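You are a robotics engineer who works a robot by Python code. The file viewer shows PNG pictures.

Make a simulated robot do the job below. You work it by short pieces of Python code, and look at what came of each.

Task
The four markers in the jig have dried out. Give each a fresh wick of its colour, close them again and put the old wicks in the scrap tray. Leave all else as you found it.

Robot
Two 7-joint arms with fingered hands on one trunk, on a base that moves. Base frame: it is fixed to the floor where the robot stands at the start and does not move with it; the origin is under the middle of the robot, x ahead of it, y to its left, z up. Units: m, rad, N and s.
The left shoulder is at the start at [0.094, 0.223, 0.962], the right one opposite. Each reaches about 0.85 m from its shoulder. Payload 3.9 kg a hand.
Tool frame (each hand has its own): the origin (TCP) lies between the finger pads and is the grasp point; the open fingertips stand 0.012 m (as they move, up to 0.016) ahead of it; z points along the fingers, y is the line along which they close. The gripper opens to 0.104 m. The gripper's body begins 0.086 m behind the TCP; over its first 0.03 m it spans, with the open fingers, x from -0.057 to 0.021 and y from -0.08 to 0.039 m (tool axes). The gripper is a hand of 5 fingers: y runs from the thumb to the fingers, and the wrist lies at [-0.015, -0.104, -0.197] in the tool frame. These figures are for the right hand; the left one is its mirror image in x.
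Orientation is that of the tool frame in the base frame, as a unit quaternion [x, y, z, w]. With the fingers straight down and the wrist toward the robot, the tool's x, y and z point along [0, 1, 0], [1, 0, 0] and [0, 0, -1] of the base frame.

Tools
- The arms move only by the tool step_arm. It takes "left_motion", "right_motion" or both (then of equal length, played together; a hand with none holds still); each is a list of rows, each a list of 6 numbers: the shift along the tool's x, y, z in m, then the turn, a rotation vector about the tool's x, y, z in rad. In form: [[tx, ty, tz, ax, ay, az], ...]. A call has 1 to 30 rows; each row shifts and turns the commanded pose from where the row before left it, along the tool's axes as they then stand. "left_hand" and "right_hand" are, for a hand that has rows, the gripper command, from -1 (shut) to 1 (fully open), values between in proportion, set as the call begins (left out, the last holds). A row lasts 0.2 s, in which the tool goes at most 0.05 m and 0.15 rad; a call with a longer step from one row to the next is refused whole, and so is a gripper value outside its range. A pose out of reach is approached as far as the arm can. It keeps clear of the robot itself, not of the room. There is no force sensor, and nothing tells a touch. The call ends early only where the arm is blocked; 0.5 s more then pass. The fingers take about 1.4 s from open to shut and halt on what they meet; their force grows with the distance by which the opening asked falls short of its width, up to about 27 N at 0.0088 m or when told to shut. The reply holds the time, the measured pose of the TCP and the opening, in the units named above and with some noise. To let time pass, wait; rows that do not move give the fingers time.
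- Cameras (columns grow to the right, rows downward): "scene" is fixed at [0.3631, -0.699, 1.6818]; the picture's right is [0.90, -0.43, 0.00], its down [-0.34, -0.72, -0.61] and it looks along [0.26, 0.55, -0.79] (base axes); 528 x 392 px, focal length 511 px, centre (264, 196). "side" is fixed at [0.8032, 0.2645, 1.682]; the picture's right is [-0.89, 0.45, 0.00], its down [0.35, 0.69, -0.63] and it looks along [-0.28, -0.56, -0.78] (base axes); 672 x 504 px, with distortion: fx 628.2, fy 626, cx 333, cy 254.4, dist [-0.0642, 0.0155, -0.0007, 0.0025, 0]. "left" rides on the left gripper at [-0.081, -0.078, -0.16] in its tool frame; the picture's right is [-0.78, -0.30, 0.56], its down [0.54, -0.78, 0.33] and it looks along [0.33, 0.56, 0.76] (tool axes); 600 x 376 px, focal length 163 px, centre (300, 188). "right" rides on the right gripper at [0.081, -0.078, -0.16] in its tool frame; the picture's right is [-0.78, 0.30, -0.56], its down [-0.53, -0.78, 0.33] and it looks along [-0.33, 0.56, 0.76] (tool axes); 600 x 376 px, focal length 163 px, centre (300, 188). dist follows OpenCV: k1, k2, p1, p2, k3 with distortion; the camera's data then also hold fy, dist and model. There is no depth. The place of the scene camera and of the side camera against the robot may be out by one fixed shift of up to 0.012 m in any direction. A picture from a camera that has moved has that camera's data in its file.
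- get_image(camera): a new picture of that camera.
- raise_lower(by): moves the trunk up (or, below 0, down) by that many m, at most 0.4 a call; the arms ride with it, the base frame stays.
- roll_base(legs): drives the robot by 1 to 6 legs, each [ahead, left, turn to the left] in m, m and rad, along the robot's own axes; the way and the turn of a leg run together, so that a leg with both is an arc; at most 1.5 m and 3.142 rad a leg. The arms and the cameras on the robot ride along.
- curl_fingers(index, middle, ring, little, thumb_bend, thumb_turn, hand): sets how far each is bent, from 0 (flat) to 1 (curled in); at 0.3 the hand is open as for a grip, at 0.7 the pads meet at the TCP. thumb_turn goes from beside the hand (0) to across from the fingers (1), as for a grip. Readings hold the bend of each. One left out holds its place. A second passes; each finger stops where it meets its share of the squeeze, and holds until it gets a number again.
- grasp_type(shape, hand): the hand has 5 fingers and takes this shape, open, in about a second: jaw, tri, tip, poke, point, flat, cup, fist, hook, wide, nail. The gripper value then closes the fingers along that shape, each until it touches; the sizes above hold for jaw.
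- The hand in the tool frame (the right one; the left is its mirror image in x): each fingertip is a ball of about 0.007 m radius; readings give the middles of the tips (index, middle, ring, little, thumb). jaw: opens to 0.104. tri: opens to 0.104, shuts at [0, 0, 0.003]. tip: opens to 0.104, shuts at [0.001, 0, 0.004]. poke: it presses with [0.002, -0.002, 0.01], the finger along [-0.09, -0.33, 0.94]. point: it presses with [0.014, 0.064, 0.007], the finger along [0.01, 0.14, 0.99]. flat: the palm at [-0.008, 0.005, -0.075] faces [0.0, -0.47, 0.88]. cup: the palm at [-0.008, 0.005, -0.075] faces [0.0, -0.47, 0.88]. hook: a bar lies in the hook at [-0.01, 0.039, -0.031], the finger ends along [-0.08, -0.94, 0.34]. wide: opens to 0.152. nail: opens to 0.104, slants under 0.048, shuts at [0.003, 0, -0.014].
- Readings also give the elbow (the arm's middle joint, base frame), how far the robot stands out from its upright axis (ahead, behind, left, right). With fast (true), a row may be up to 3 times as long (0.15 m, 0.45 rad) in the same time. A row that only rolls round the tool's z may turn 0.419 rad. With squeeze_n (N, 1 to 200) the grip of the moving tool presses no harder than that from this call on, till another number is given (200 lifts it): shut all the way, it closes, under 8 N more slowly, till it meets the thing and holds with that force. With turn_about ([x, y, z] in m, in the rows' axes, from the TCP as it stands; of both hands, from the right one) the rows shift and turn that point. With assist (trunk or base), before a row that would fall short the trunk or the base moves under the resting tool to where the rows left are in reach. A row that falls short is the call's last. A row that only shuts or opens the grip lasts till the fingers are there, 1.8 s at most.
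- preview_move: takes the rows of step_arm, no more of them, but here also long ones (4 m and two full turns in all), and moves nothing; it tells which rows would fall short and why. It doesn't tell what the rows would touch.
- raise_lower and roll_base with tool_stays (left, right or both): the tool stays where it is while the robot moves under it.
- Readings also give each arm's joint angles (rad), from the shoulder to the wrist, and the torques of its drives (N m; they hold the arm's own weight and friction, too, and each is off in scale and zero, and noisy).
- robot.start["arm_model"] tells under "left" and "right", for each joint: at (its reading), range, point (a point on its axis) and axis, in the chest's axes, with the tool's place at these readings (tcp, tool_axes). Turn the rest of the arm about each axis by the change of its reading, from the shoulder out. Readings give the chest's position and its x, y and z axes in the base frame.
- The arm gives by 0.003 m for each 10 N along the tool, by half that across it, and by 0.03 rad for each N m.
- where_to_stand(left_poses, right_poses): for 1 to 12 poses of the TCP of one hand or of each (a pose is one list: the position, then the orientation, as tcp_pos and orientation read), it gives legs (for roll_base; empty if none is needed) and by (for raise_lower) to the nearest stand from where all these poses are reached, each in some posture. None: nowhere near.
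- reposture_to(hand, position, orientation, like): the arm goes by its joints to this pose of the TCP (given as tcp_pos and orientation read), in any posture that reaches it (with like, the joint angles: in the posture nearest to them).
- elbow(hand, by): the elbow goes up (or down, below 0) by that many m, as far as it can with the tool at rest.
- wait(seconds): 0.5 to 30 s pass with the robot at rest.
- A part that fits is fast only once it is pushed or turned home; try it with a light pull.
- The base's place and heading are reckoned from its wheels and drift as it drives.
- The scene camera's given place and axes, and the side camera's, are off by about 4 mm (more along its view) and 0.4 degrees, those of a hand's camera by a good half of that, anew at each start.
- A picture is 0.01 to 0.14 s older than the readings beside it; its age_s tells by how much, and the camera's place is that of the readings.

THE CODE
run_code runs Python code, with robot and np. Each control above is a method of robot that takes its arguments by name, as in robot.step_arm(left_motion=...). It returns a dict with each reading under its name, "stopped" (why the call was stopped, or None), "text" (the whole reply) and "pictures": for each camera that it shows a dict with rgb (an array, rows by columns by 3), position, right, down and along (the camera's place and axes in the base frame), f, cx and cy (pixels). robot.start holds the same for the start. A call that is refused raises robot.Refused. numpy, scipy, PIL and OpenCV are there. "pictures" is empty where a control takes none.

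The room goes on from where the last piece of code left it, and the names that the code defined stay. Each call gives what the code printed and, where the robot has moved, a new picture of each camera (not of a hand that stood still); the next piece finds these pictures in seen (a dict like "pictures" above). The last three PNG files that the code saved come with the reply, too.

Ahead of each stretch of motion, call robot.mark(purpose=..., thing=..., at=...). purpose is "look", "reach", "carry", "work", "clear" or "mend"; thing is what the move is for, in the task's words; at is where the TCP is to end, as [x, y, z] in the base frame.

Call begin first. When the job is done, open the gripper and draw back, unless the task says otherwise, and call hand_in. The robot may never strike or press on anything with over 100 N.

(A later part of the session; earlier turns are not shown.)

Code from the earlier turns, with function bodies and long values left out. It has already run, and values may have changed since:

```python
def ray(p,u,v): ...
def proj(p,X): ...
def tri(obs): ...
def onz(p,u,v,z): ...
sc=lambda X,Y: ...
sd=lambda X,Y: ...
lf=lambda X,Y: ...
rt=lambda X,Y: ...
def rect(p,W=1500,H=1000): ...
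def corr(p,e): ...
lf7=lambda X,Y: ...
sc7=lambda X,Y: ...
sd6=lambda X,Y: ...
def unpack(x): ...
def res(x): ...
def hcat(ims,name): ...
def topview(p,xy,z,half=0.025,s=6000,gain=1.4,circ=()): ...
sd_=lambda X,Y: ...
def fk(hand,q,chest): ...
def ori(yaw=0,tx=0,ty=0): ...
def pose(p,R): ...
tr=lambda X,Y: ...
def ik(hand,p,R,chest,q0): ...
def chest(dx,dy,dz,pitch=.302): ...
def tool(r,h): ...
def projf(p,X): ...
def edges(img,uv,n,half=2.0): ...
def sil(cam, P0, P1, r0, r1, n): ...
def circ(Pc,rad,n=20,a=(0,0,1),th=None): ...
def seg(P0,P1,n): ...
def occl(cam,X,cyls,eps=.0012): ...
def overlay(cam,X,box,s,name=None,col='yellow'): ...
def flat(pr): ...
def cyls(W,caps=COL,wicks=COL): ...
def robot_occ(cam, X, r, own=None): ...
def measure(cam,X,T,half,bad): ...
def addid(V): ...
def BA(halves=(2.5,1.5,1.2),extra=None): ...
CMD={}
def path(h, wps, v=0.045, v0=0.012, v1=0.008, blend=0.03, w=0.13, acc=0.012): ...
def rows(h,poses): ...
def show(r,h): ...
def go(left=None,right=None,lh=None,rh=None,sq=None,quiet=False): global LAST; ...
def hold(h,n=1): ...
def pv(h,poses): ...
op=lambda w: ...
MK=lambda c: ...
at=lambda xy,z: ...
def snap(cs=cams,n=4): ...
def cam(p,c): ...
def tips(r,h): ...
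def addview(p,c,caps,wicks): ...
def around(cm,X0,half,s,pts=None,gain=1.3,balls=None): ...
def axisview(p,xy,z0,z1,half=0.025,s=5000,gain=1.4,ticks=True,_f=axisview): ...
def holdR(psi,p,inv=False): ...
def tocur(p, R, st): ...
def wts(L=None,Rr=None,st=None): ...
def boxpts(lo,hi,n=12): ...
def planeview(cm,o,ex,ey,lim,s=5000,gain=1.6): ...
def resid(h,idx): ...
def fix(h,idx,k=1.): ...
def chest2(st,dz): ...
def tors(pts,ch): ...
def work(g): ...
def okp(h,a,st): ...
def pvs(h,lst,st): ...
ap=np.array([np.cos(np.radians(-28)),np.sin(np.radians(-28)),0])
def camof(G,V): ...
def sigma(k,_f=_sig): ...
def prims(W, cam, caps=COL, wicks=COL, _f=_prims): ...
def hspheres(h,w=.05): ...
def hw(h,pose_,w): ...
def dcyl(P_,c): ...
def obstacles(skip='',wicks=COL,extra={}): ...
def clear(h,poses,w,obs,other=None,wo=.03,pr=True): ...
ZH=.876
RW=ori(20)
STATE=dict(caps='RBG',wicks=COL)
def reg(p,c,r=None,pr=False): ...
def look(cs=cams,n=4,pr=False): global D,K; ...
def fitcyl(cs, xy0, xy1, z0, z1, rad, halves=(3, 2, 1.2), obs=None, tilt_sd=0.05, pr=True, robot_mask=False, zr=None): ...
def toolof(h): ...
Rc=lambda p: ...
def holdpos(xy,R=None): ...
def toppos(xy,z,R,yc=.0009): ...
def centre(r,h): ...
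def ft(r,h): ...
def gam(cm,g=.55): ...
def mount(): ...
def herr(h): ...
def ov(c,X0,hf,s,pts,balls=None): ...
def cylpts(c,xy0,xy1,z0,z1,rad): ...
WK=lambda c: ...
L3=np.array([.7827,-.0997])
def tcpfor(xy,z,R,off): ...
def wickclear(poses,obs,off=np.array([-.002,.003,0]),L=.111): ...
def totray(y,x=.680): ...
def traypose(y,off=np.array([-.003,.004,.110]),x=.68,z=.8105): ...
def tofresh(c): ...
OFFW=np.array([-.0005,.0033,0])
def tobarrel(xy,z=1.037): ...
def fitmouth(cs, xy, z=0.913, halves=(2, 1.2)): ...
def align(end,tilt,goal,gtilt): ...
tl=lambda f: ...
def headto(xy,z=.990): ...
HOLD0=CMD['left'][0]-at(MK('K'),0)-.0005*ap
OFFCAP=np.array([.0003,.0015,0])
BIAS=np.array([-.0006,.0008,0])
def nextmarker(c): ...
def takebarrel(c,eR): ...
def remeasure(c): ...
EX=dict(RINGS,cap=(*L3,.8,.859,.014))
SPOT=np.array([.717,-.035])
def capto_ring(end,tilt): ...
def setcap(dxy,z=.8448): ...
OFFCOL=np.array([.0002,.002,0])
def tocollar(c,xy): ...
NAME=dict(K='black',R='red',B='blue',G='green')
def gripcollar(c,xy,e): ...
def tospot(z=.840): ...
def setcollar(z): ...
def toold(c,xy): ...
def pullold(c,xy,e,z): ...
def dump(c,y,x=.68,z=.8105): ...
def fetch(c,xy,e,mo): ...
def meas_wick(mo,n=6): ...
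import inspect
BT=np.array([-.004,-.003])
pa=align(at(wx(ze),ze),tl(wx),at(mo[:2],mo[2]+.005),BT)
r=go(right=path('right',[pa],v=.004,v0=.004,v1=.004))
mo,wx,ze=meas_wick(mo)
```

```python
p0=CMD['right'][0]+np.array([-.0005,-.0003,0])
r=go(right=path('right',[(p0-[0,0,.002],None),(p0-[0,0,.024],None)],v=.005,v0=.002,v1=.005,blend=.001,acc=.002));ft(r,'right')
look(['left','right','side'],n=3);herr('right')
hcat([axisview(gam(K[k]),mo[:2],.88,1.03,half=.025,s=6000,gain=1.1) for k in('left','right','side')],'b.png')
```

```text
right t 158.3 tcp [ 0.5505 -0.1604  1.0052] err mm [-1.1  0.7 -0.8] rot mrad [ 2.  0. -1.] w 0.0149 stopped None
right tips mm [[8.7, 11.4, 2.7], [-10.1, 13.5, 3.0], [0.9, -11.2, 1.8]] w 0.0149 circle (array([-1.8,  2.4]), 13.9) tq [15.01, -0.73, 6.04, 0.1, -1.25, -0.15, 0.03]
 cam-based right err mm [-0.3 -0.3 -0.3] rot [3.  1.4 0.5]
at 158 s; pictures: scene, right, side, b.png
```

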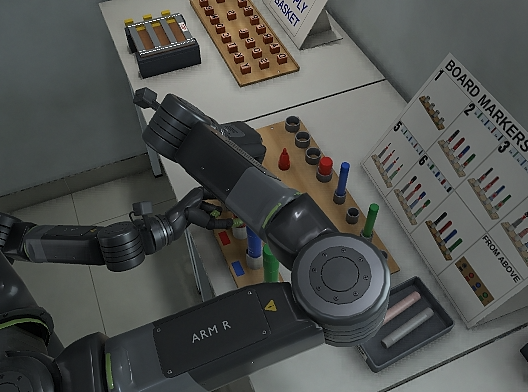

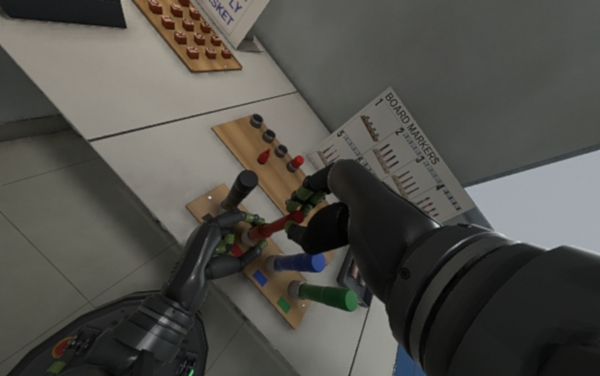

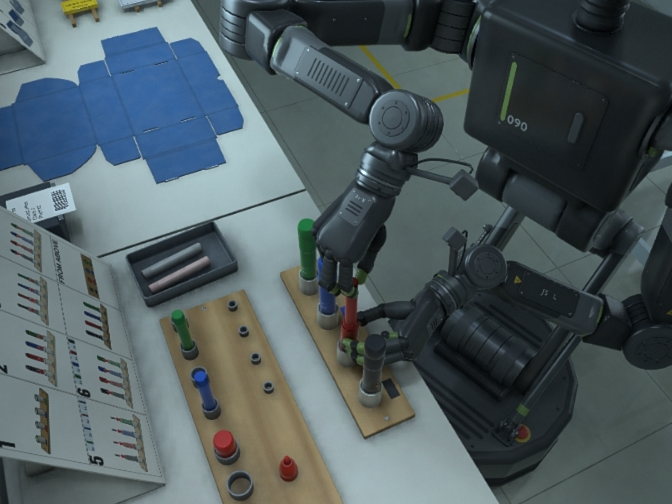

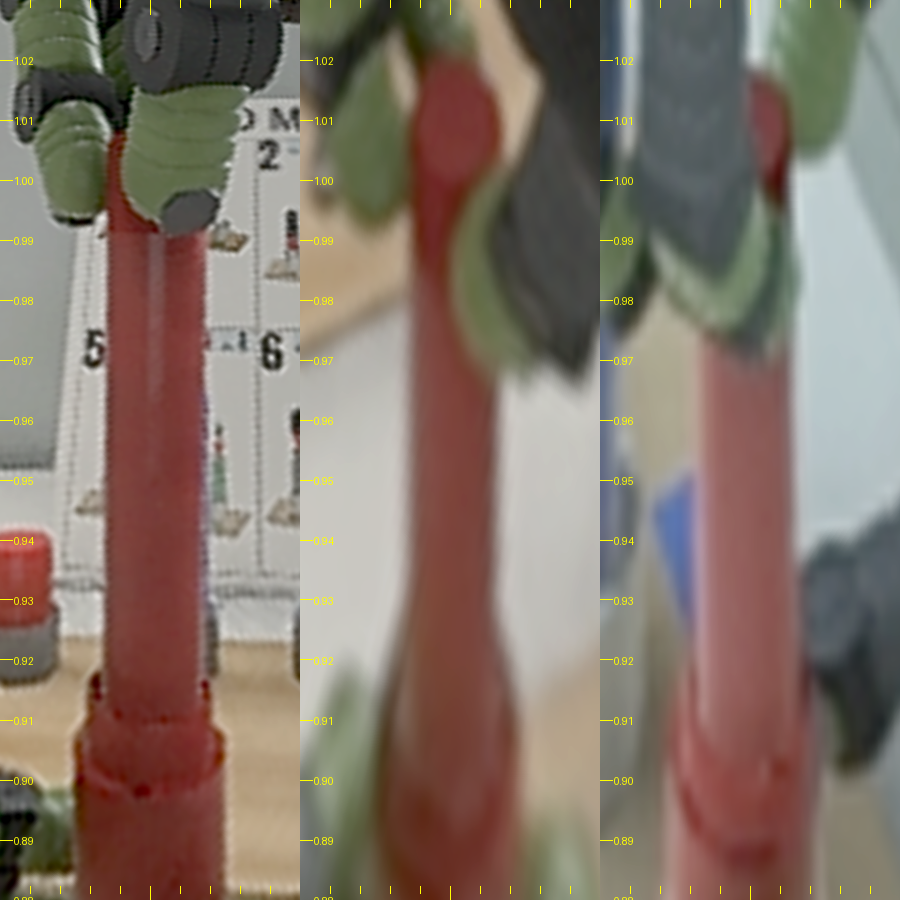

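```python
p0=CMD['right'][0];pt=at(p0[:2]+[.0012,.0006],.9285)
r=go(right=path('right',[(pt,None)],v=.014,v0=.005,v1=.003,acc=.004));ft(r,'right')
look(['left','right','side'],n=3);herr('right')
hcat([axisview(gam(K[k]),mo[:2],.87,.97,half=.025,s=7000,gain=1.1) for k in('left','right','side')],'b.png')
```

```text
right t 161.0 tcp [ 0.5535 -0.1597  0.9285] err mm [0.7 0.8 0. ] rot mrad [ 2.  0. -1.] w 0.0155 stopped None
right tips mm [[8.7, 11.4, 2.7], [-10.2, 12.3, 3.0], [0.9, -11.2, 1.8]] w 0.0155 circle (array([-1.2,  2.2]), 13.5) tq [14.97, 0.23, 5.69, 0.44, -1.19, 0.06, -0.01]
 cam-based right err mm [ 0.9  0.2 -1.2] rot [ 1.6 -1.9  0.7]
at 161 s; pictures: scene, right, side, b.png
```

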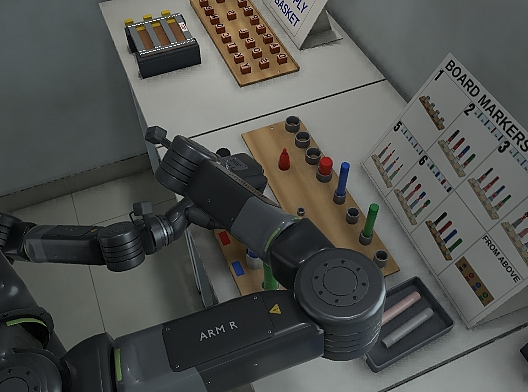

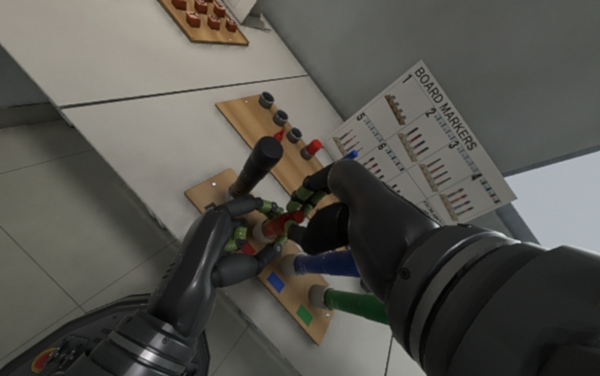

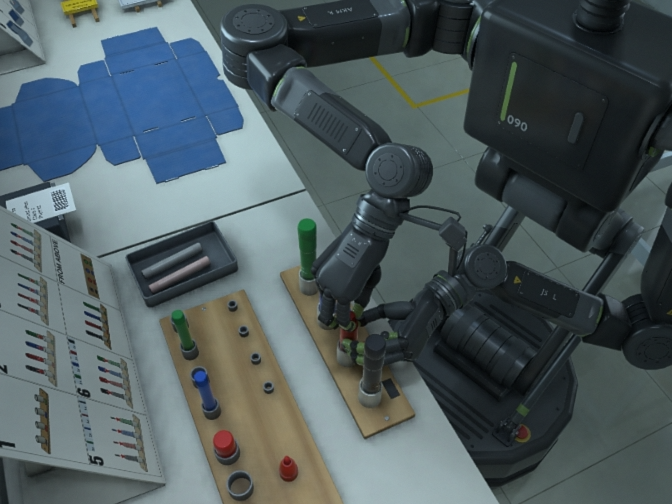

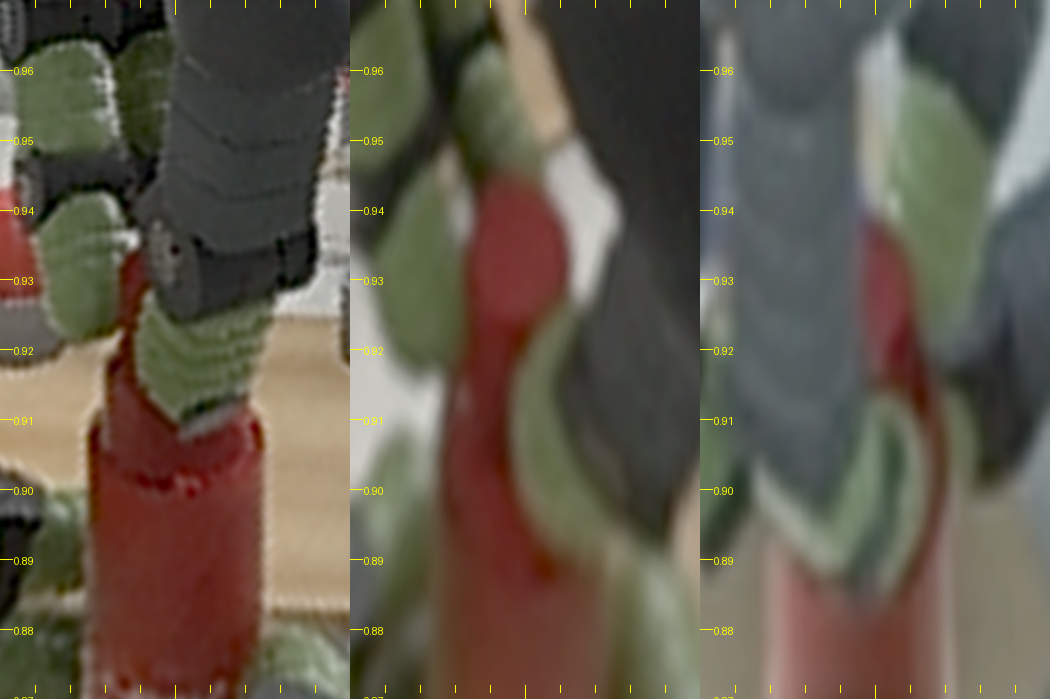

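```python
def backtocollar(c,xy,sxy=None):
    sxy=SPOT if sxy is None else sxy
    robot.mark(purpose="clear",thing="fresh %s wick"%NAME[c],at=at(CMD['right'][0],.98).tolist())
    r=go(right=hold('right'),rh=op(.036))
    p0=CMD['right'][0];pt=tcpfor(sxy,.868,RW,OFFCOL)
    pl=path('right',[(at(p0,.985),RW),(np.array([.66,p0[1]+.03,.99]),RW),(at(pt,.93),RW),(pt,RW)],blend=.03,v0=.008)
    clear('right',pl,.036,obstacles(c,wicks=STATE['wicks'],extra=dict(cap=(*L3,.8,.86,.018),old=(*xy,.8,.928,.0125))))
    robot.mark(purpose="reach",thing="collar of the %s marker"%NAME[c],at=at(pt,.831).tolist())
    r=go(right=pl)
    look(n=6);e=herr('right')
    cx=fitcyl(['right','side','scene'],sxy,sxy,.806,.819,.0124,tilt_sd=.003,robot_mask=True)
    cx2=fitcyl(['right','side','scene'],sxy,sxy,.821,.835,.0108,tilt_sd=.003,robot_mask=True)
    hcat([axisview(gam(K[k]),sxy,.785,.885,half=.025,s=7000,gain=1.1) for k in('side','right','scene')],'a.png')
    hcat([axisview(gam(K[k]),xy,.87,.97,half=.025,s=7000,gain=1.1) for k in('left','side')],'b.png')
    return cx,cx2,e
print(EX)
cx,cx2,eR=backtocollar('R',mo[:2])
```

```text
{'L0': (np.float64(0.788824373487768), np.float64(0.065689794694108), 0.8, 0.828, 0.018), 'L1': (np.float64(0.786703800724708), np.float64(0.010787902765350665), 0.8, 0.828, 0.018), 'L2': (np.float64(0.7839842151309269), np.float64(-0.044487418754042135), 0.8, 0.828, 0.018), 'L3': (np.float64(0.7822034427784214), np.float64(-0.09947010508682862), 0.8, 0.828, 0.018), 's0': (0.6905, -0.166, 0.8, 0.816, 0.008), 's1': (0.6885, -0.221, 0.8, 0.816, 0.008), 's2': (0.6865, -0.276, 0.8, 0.816, 0.008), 's3': (0.6845, -0.331, 0.8, 0.816, 0.008), 'cap': (np.float64(0.7827), np.float64(-0.0997), 0.8, 0.859, 0.014)}
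right t 162.8 tcp [ 0.5537 -0.1597  0.928 ] err mm [ 0.9  0.8 -0.5] rot mrad [ 2.  0. -1.] w 0.0369 stopped None
right 10 rows; clearance mm [('old', 8, 0), ('markerB', 19, 0), ('hand', 38, 0), ('markerK', 39, 0)]
right t 165.5 tcp [ 0.716  -0.0345  0.868 ] err mm [0.8 1.4 0. ] rot mrad [ 5.  4. -1.] w 0.0374 stopped None
 cam-based right err mm [ 0.4  0.8 -0.9] rot [ 6.2  2.8 -0.5]
axis z0.806 [ 0.716  -0.0349] z0.819 [ 0.716  -0.0349] r 0.0123 tilt mrad [-0.  0.] sd [0.3 0.3 0.3 0.3] {'right': (14, 0.13), 'side': (12, 0.09), 'scene': (0, None)}
axis z0.821 [ 0.7152 -0.0329] z0.835 [ 0.7152 -0.0329] r 0.0108 tilt mrad [ 0. -0.] sd [0.3 0.5 0.3 0.5] {'right': (8, 0.04), 'side': (12, 0.19), 'scene': (0, None)}
at 165 s; pictures: scene, right, side, a.png, b.png
```

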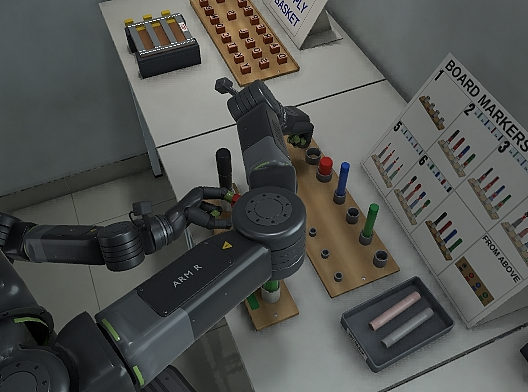

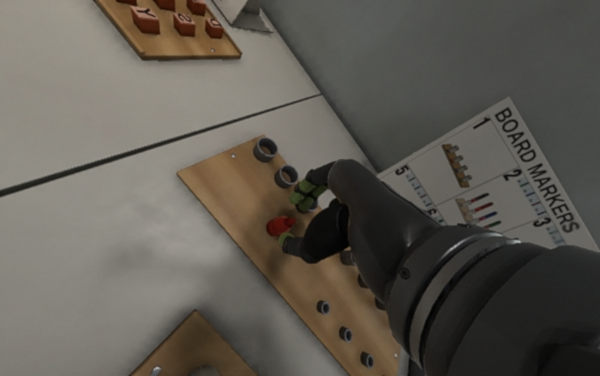

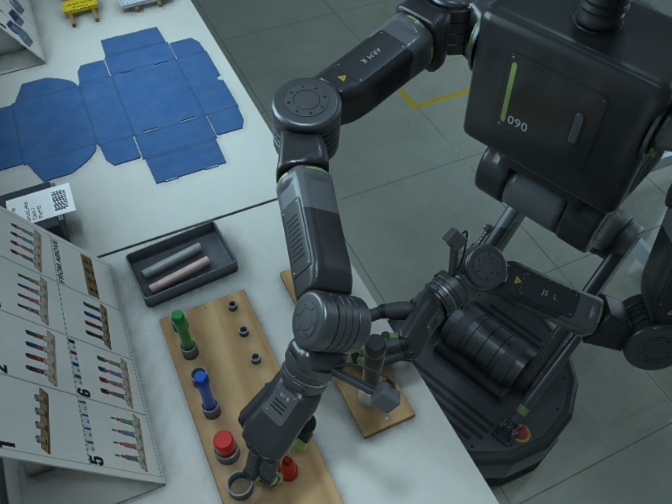

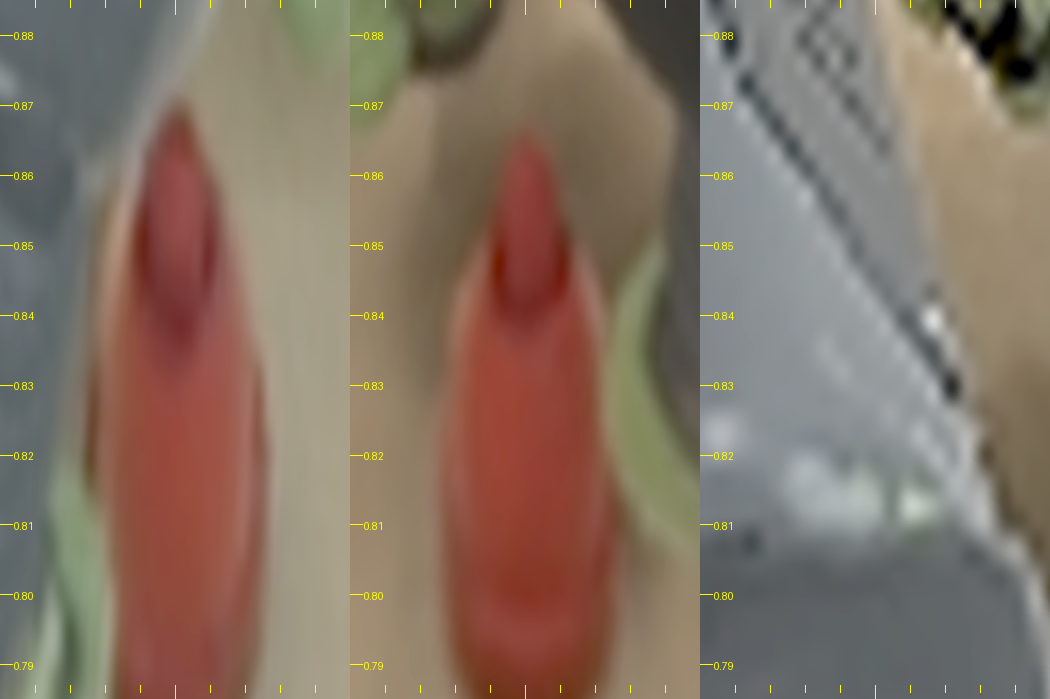

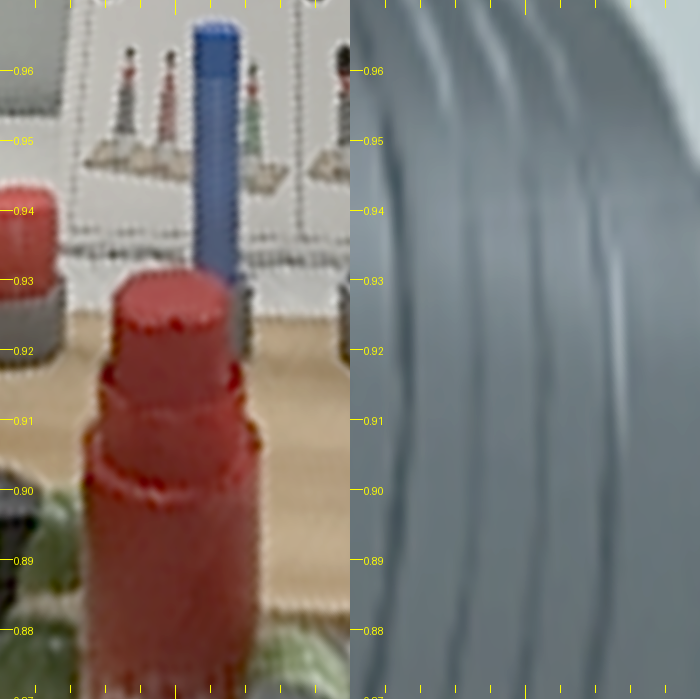

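```python
def fetchcollar(c,sxy,e,xy,zg=.8315):
    r=go(right=path('right',[(tcpfor(sxy,zg,RW,OFFCOL)-e*[1,1,0],RW)],v=.016))
    r=go(right=hold('right'),rh=op(.011));ft(r,'right')
    p0=CMD['right'][0];pt=tcpfor(xy,.966,RW,OFFCOL)
    pl=path('right',[(at(p0,.93),RW),(np.array([.66,pt[1]+.03,1.0]),RW),(at(pt,1.0),RW),(pt,RW)],blend=.03,v0=.006,acc=.008)
    clear('right',pl,.02,obstacles(c,wicks=STATE['wicks'],extra=dict(cap=(*L3,.8,.86,.018),old=(*xy,.8,.928,.0125))))
    wickclear(pl,obstacles(c,wicks=STATE['wicks'],extra=dict(cap=(*L3,.8,.86,.018),old=(*xy,.8,.928,.0125))),off=OFFCOL,L=.03)
    robot.mark(purpose="carry",thing="collar of the %s marker"%NAME[c],at=at(pt,.931).tolist())
    r=go(right=pl);ft(r,'right')
    return meas_collar(xy)
def meas_collar(xy,n=6):
    look(['left','right','side'],n=n);e=herr('right');zt=toolof('right')[0][2];zb=zt-.0275
    bx=fitcyl(['left','right','side'],xy,xy,.878,.902,.0123,tilt_sd=.015,zr={'right':(.885,.902),'side':(.88,.90)})
    cx=fitcyl(['left','right','side'],xy,xy,zb+.001,zb+.014,.0124,tilt_sd=.03)
    print('bottom z~%.4f off mm'%zb,np.round((cx(zb+.003)-bx(.915))*1e3,1),'tool says',toolof('right')[0]+toolof('right')[1]@(OFFCOL+[0,0,.0275]))
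    hcat([axisview(gam(K[k]),bx(.915),.88,1.01,half=.025,s=7000,gain=1.1) for k in('left','right','side')],'b.png')
    return bx,cx,zb
bx,cx,zb=fetchcollar('R',np.array([.7163,-.0347]),eR,mo[:2])
```

```text
right t 166.5 tcp [ 0.7155 -0.037   0.8306] err mm [ 1.4 -0.7 -0.9] rot mrad [ 5.  4. -1.] w 0.0374 stopped None
right t 167.9 tcp [ 0.7146 -0.036   0.8329] err mm [0.5 0.3 1.4] rot mrad [ 5.  4. -1.] w 0.0172 stopped None
right tips mm [[9.2, 13.9, 2.6], [-8.9, 16.0, 3.6], [0.6, -13.3, 2.1]] w 0.0172 circle (array([-1.3,  2.3]), 15.7) tq [19.14, -1.36, 4.52, 0.73, -0.63, -0.26, 0.0]
right 12 rows; clearance mm [('table', 22, 0), ('cap', 25, 0), ('markerK', 25, 0), ('old', 27, 11)]
  wick clearance [('old', 6, 11), ('markerK', 50, 8), ('markerB', 52, 10)]
right t 171.0 tcp [ 0.5554 -0.1602  0.9656] err mm [ 1.8  0.  -0.4] rot mrad [ 1.  2. -1.] w 0.0171 stopped None
right tips mm [[8.3, 13.3, 3.4], [-9.5, 15.0, 2.7], [-0.5, -14.9, 3.0]] w 0.0171 circle (array([-1.9,  1. ]), 16.0) tq [15.94, -0.08, 6.32, 0.14, -1.02, -0.12, -0.04]
 cam-based right err mm [ 0.7 -0.3 -1. ] rot [ 3.3  1.8 -1.2]
axis z0.878 [ 0.5572 -0.1592] z0.902 [ 0.557  -0.1593] r 0.0125 tilt mrad [-7. -2.] sd [0.3 0.2 0.3 0.2] {'left': (24, 0.32), 'right': (16, 0.15), 'side': (22, 0.38)}
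axis z0.939 [ 0.5559 -0.1604] z0.952 [ 0.5559 -0.1603] r 0.0126 tilt mrad [ 3. 10.] sd [0.3 0.2 0.3 0.2] {'left': (23, 0.29), 'right': (12, 0.16), 'side': (12, 0.12)}
bottom z~0.9375 off mm [-1.1 -1.1] tool says [ 0.5561 -0.1596  0.9375]
at 171 s; pictures: scene, right, side, b.png
```

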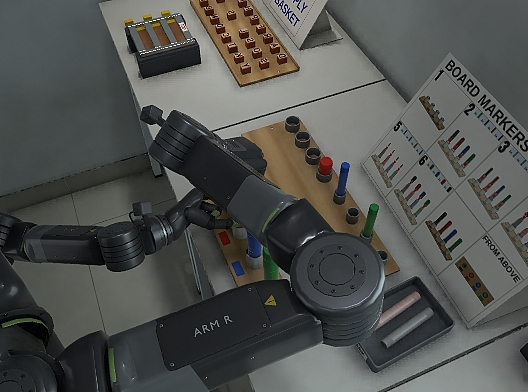

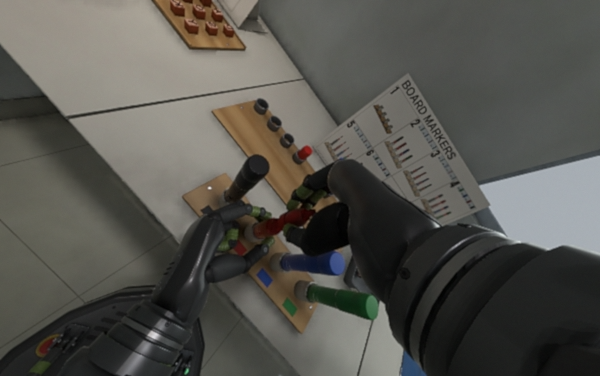

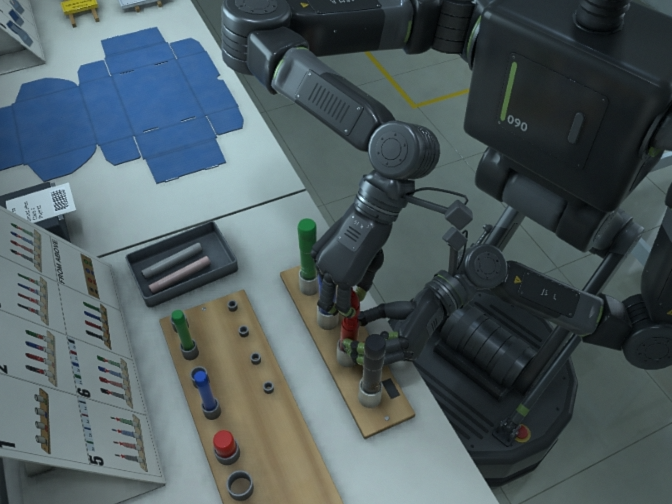

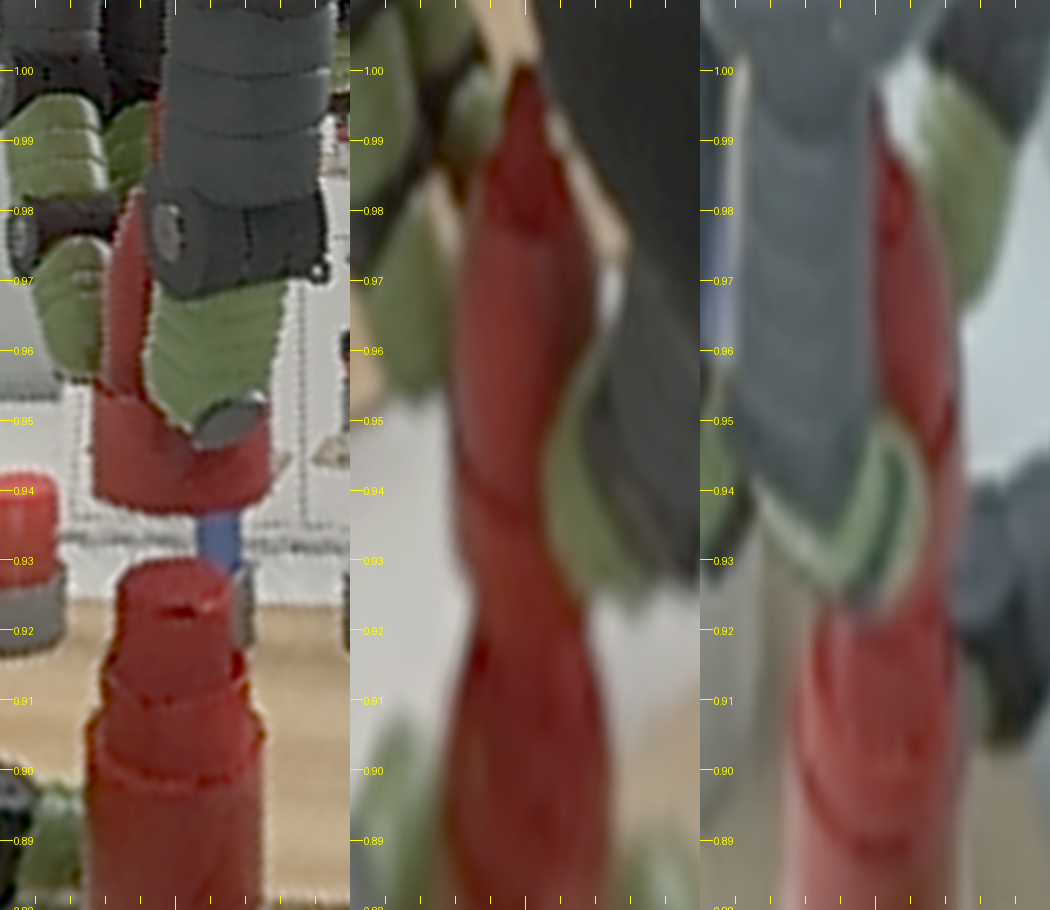

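```python
p0=CMD['right'][0]+np.array([.0009,.0011,0])
r=go(right=path('right',[(p0-[0,0,.003],None),(at(p0,.9445),None)],v=.006,v0=.003,v1=.003,blend=.001,acc=.003));ft(r,'right')
bx,cx,zb=meas_collar(bx(.91))
```

```text
right t 172.5 tcp [ 0.5547 -0.1596  0.9445] err mm [ 0.2 -0.5  0. ] rot mrad [ 1.  2. -1.] w 0.0172 stopped None
right tips mm [[8.3, 13.3, 3.4], [-9.5, 15.0, 2.7], [0.1, -14.9, 2.5]] w 0.0172 circle (array([-1.9,  1. ]), 16.0) tq [15.57, -1.08, 6.14, 0.66, -1.04, -0.05, -0.02]
 cam-based right err mm [ 1.   0.6 -0.2] rot [ 2.5  0.9 -1.1]
axis z0.878 [ 0.5561 -0.1588] z0.902 [ 0.5561 -0.1587] r 0.0122 tilt mrad [-1.  2.] sd [0.3 0.2 0.3 0.2] {'left': (24, 0.37), 'right': (17, 0.19), 'side': (24, 0.75)}
axis z0.918 [ 0.557  -0.1584] z0.931 [ 0.5572 -0.1584] r 0.0126 tilt mrad [18.  2.] sd [0.4 0.2 0.4 0.2] {'left': (24, 0.17), 'right': (12, 0.11), 'side': (12, 0.62)}
bottom z~0.9168 off mm [1.  0.3] tool says [ 0.5573 -0.1577  0.9168]
at 173 s; pictures: scene, right, side, b.png
```

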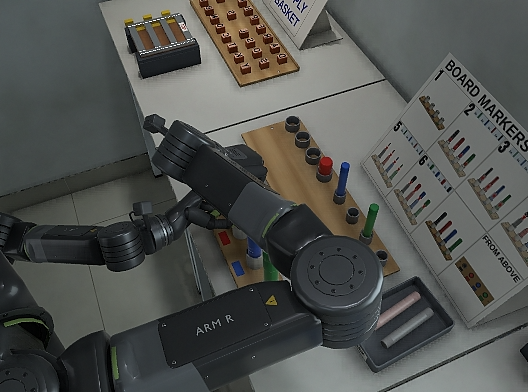

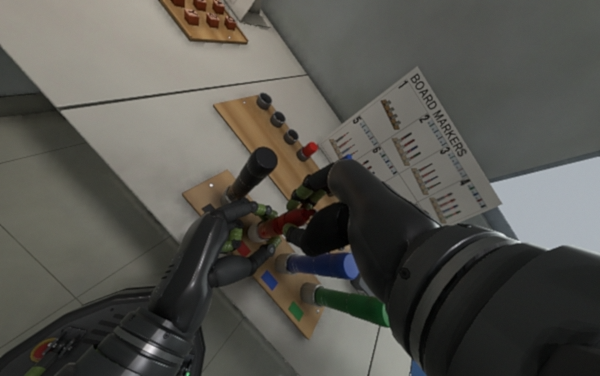

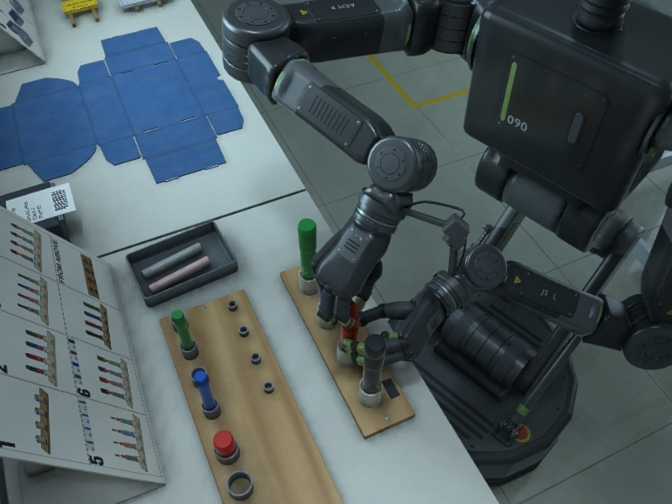

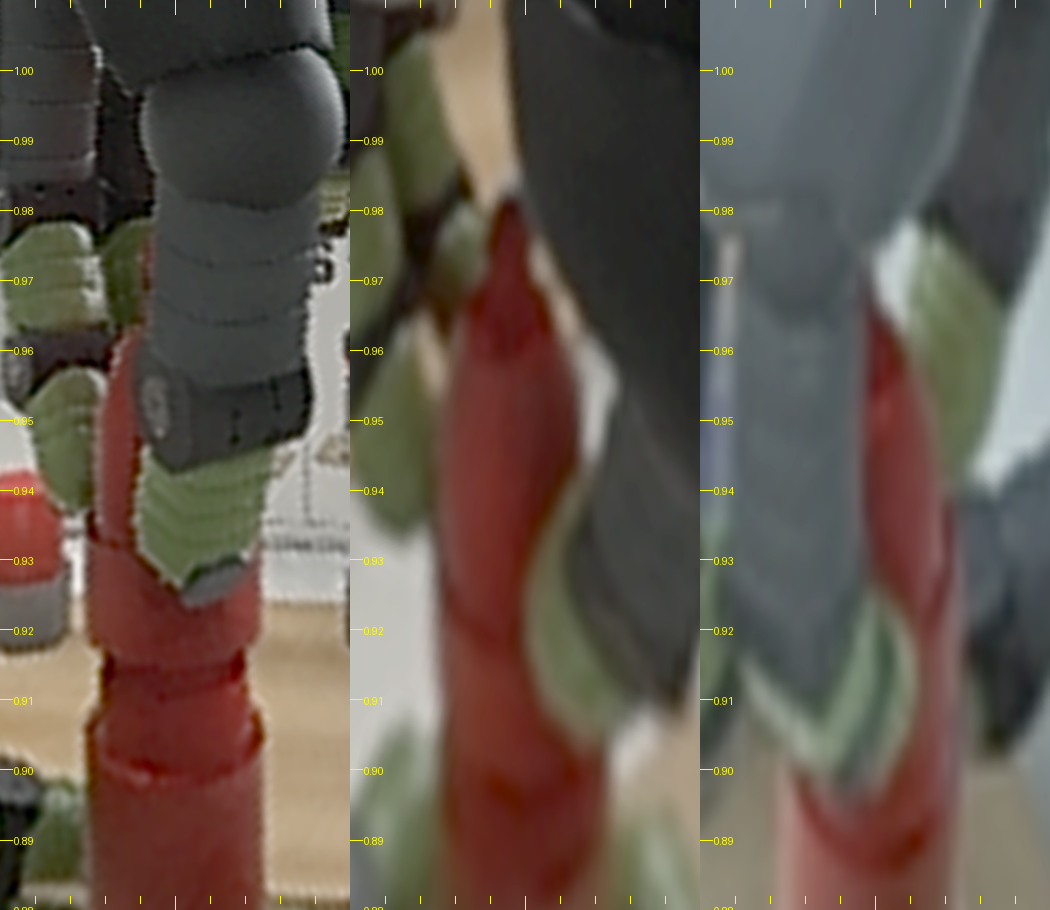

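```python
end=at(cx(zb+.003),.9175)
pa=align(end,np.array([.02,.012]),at(bx(.915)+[.0003,.0001],.9165),np.array([-.002,0]));print(pa[0],CMD['right'][0])
robot.mark(purpose="work",thing="collar of the red marker, pressed home",at=at(pa[0],.923).tolist())
r=go(right=path('right',[pa,(at(pa[0],.9315),None)],v=.003,v0=.002,v1=.002,blend=.0005,acc=.002));ft(r,'right')
look(['left','right','side'],n=6);herr('right');herr('left')
hcat([axisview(gam(K[k]),bx(.915),.87,.99,half=.025,s=7000,gain=1.1) for k in('left','right','side')],'b.png')
```

```text
[ 0.5532 -0.1596  0.9434] [ 0.5545 -0.1591  0.9445]
right t 174.0 tcp [ 0.5535 -0.1602  0.9315] err mm [ 0.3 -0.6  0. ] rot mrad [ 6.  2. -1.] w 0.0189 stopped None
right tips mm [[8.3, 13.3, 3.4], [-9.5, 15.0, 2.7], [0.1, -14.9, 2.5]] w 0.0189 circle (array([-1.9,  1. ]), 16.0) tq [14.53, -1.32, 5.51, 0.61, -0.96, -0.11, -0.04]
 cam-based right err mm [ 0.3  0.4 -0.7] rot [ 4.7  2.3 -0.1]
 cam-based left err mm [0.1 0.9 0.7] rot [ 1.9 -2.6 -2.8]
at 174 s; pictures: scene, right, side, b.png
```

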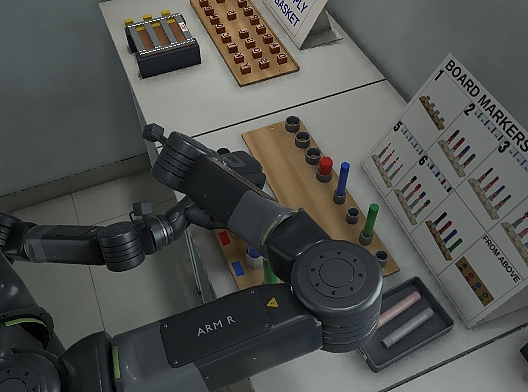

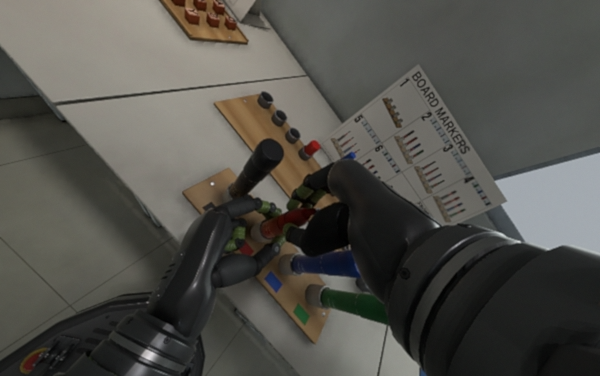

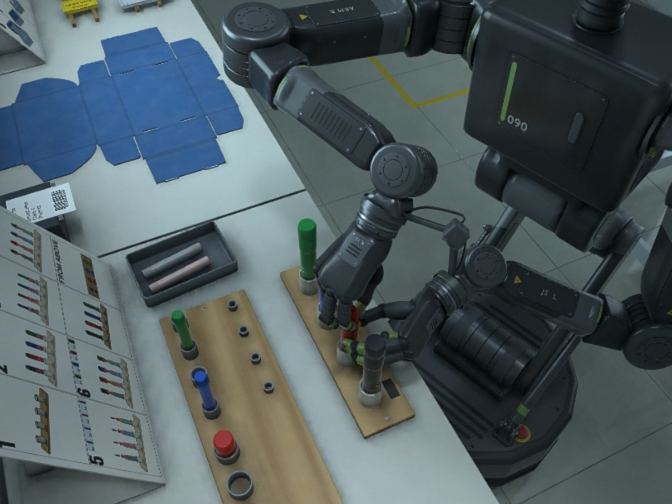

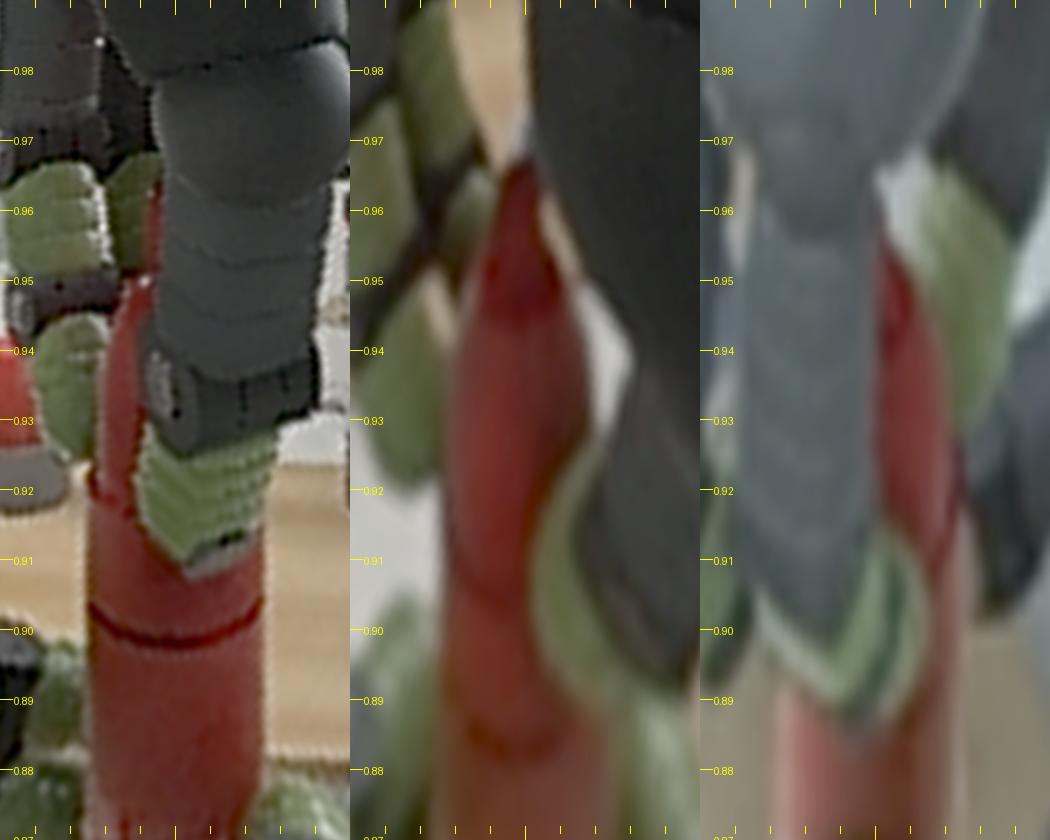

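```python
def seam(xy,tag='b.png',n=6,z0=.87,z1=.99):
    look(['left','right','side'],n=n);e=herr('right')
    hcat([axisview(gam(K[k]),xy,z0,z1,half=.025,s=7000,gain=1.1) for k in('left','right','side')],tag);return e
r=go(right=hold('right'),rh=op(.0075));ft(r,'right')
r=go(right=path('right',[(at(CMD['right'][0],.9235),None)],v=.002,v0=.002,v1=.002));ft(r,'right')
e=seam(bx(.915))
```

```text
right t 174.6 tcp [ 0.5536 -0.1602  0.9315] err mm [ 0.4 -0.6  0. ] rot mrad [ 6.  2. -1.] w 0.0177 stopped None
right tips mm [[8.3, 13.3, 3.4], [-8.1, 14.6, 3.6], [-0.3, -14.1, 1.8]] w 0.0177 circle (array([-0.9,  1.1]), 15.3) tq [15.14, -1.3, 5.77, 0.7, -0.75, -0.22, 0.01]
right t 175.8 tcp [ 0.5538 -0.1586  0.9306] err mm [0.6 1.  7.1] rot mrad [10. -6.  1.] w 0.016 stopped None
right tips mm [[9.0, 12.0, 2.9], [-8.9, 14.9, 2.7], [-0.3, -14.1, 1.8]] w 0.016 circle (array([-1.9,  1.2]), 15.4) tq [9.44, -1.57, 1.96, 0.53, 0.87, 0.0, -0.01]
 cam-based right err mm [1.5 1.  6. ] rot [11.4 -5.   1.5]
at 176 s; pictures: scene, side, b.png
```

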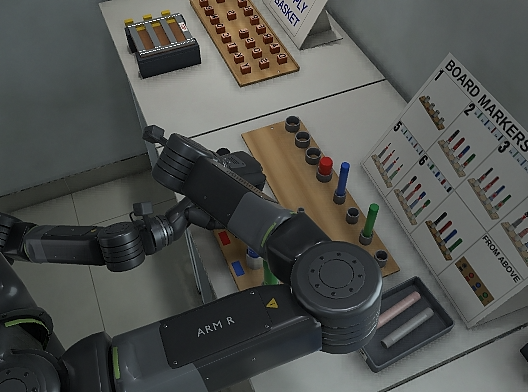

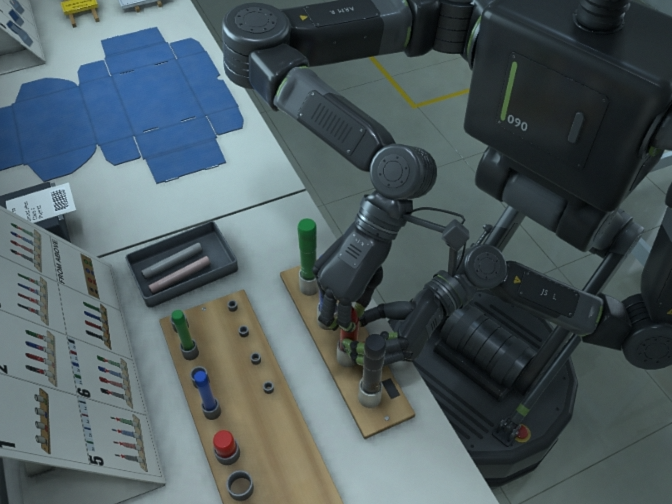

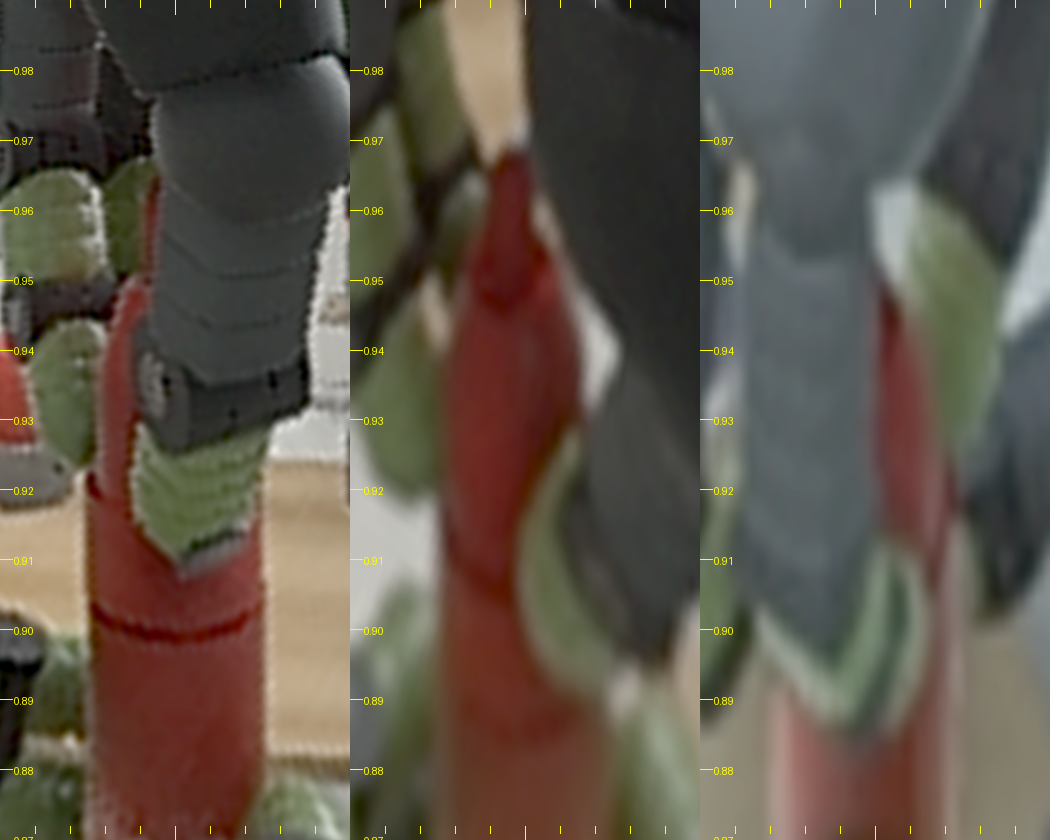

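```python
r=go(right=path('right',[(at(CMD['right'][0][:2]+[-.0012,-.0006],.9200),None)],v=.002,v0=.002,v1=.002));ft(r,'right')
e=seam(bx(.915))
```

```text
right t 176.7 tcp [ 0.5545 -0.1593  0.9287] err mm [2.5 0.9 8.7] rot mrad [ 13. -12.  -1.] w 0.0162 stopped None
right tips mm [[9.8, 10.6, 2.3], [-8.9, 14.9, 2.7], [-0.3, -14.1, 1.8]] w 0.0162 circle (array([-2.2,  1.1]), 15.3) tq [7.82, -1.74, 0.97, 1.53, 2.01, -0.4, 0.04]
 cam-based right err mm [3.  1.4 8.2] rot [ 12.3 -13.6   0.7]
at 177 s; pictures: scene, side, b.png
```

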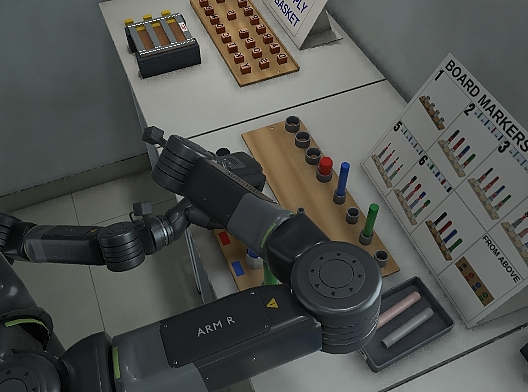

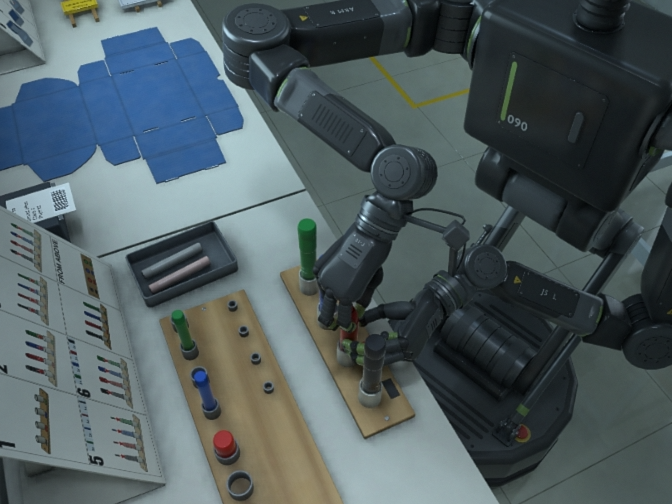

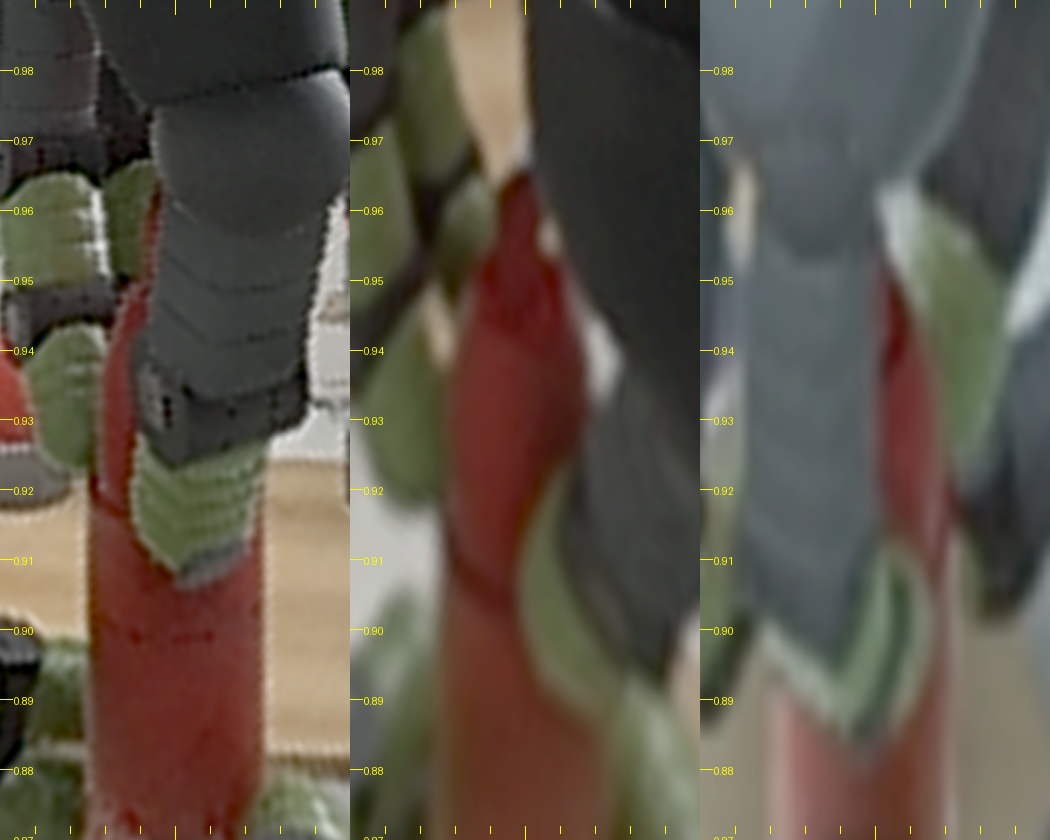

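```python
robot.mark(purpose="work",thing="collar of the red marker, light pull to check",at=at(CMD['right'][0],.9315).tolist())
r=go(right=path('right',[(at(CMD['right'][0][:2]+[.0012,.0006],.9315),None)],v=.003,v0=.003,v1=.002));ft(r,'right')
e=seam(bx(.915));herr('left')
```

```text
right t 178.2 tcp [ 0.5531 -0.1597  0.9308] err mm [-0.1 -0.1 -0.7] rot mrad [ 4. -4.  1.] w 0.0162 stopped None
right tips mm [[8.3, 12.1, 2.8], [-8.9, 14.9, 2.7], [0.0, -15.2, 2.2]] w 0.0162 circle (array([-2.4,  0.4]), 15.8) tq [15.02, -1.42, 5.83, 0.86, -0.55, -0.09, 0.04]
 cam-based right err mm [ 0.6 -0.  -1. ] rot [ 4.3 -0.5 -0.7]
 cam-based left err mm [0.2 0.9 1.1] rot [ 2.5 -5.1 -3.7]
at 178 s; pictures: scene, side, b.png
```

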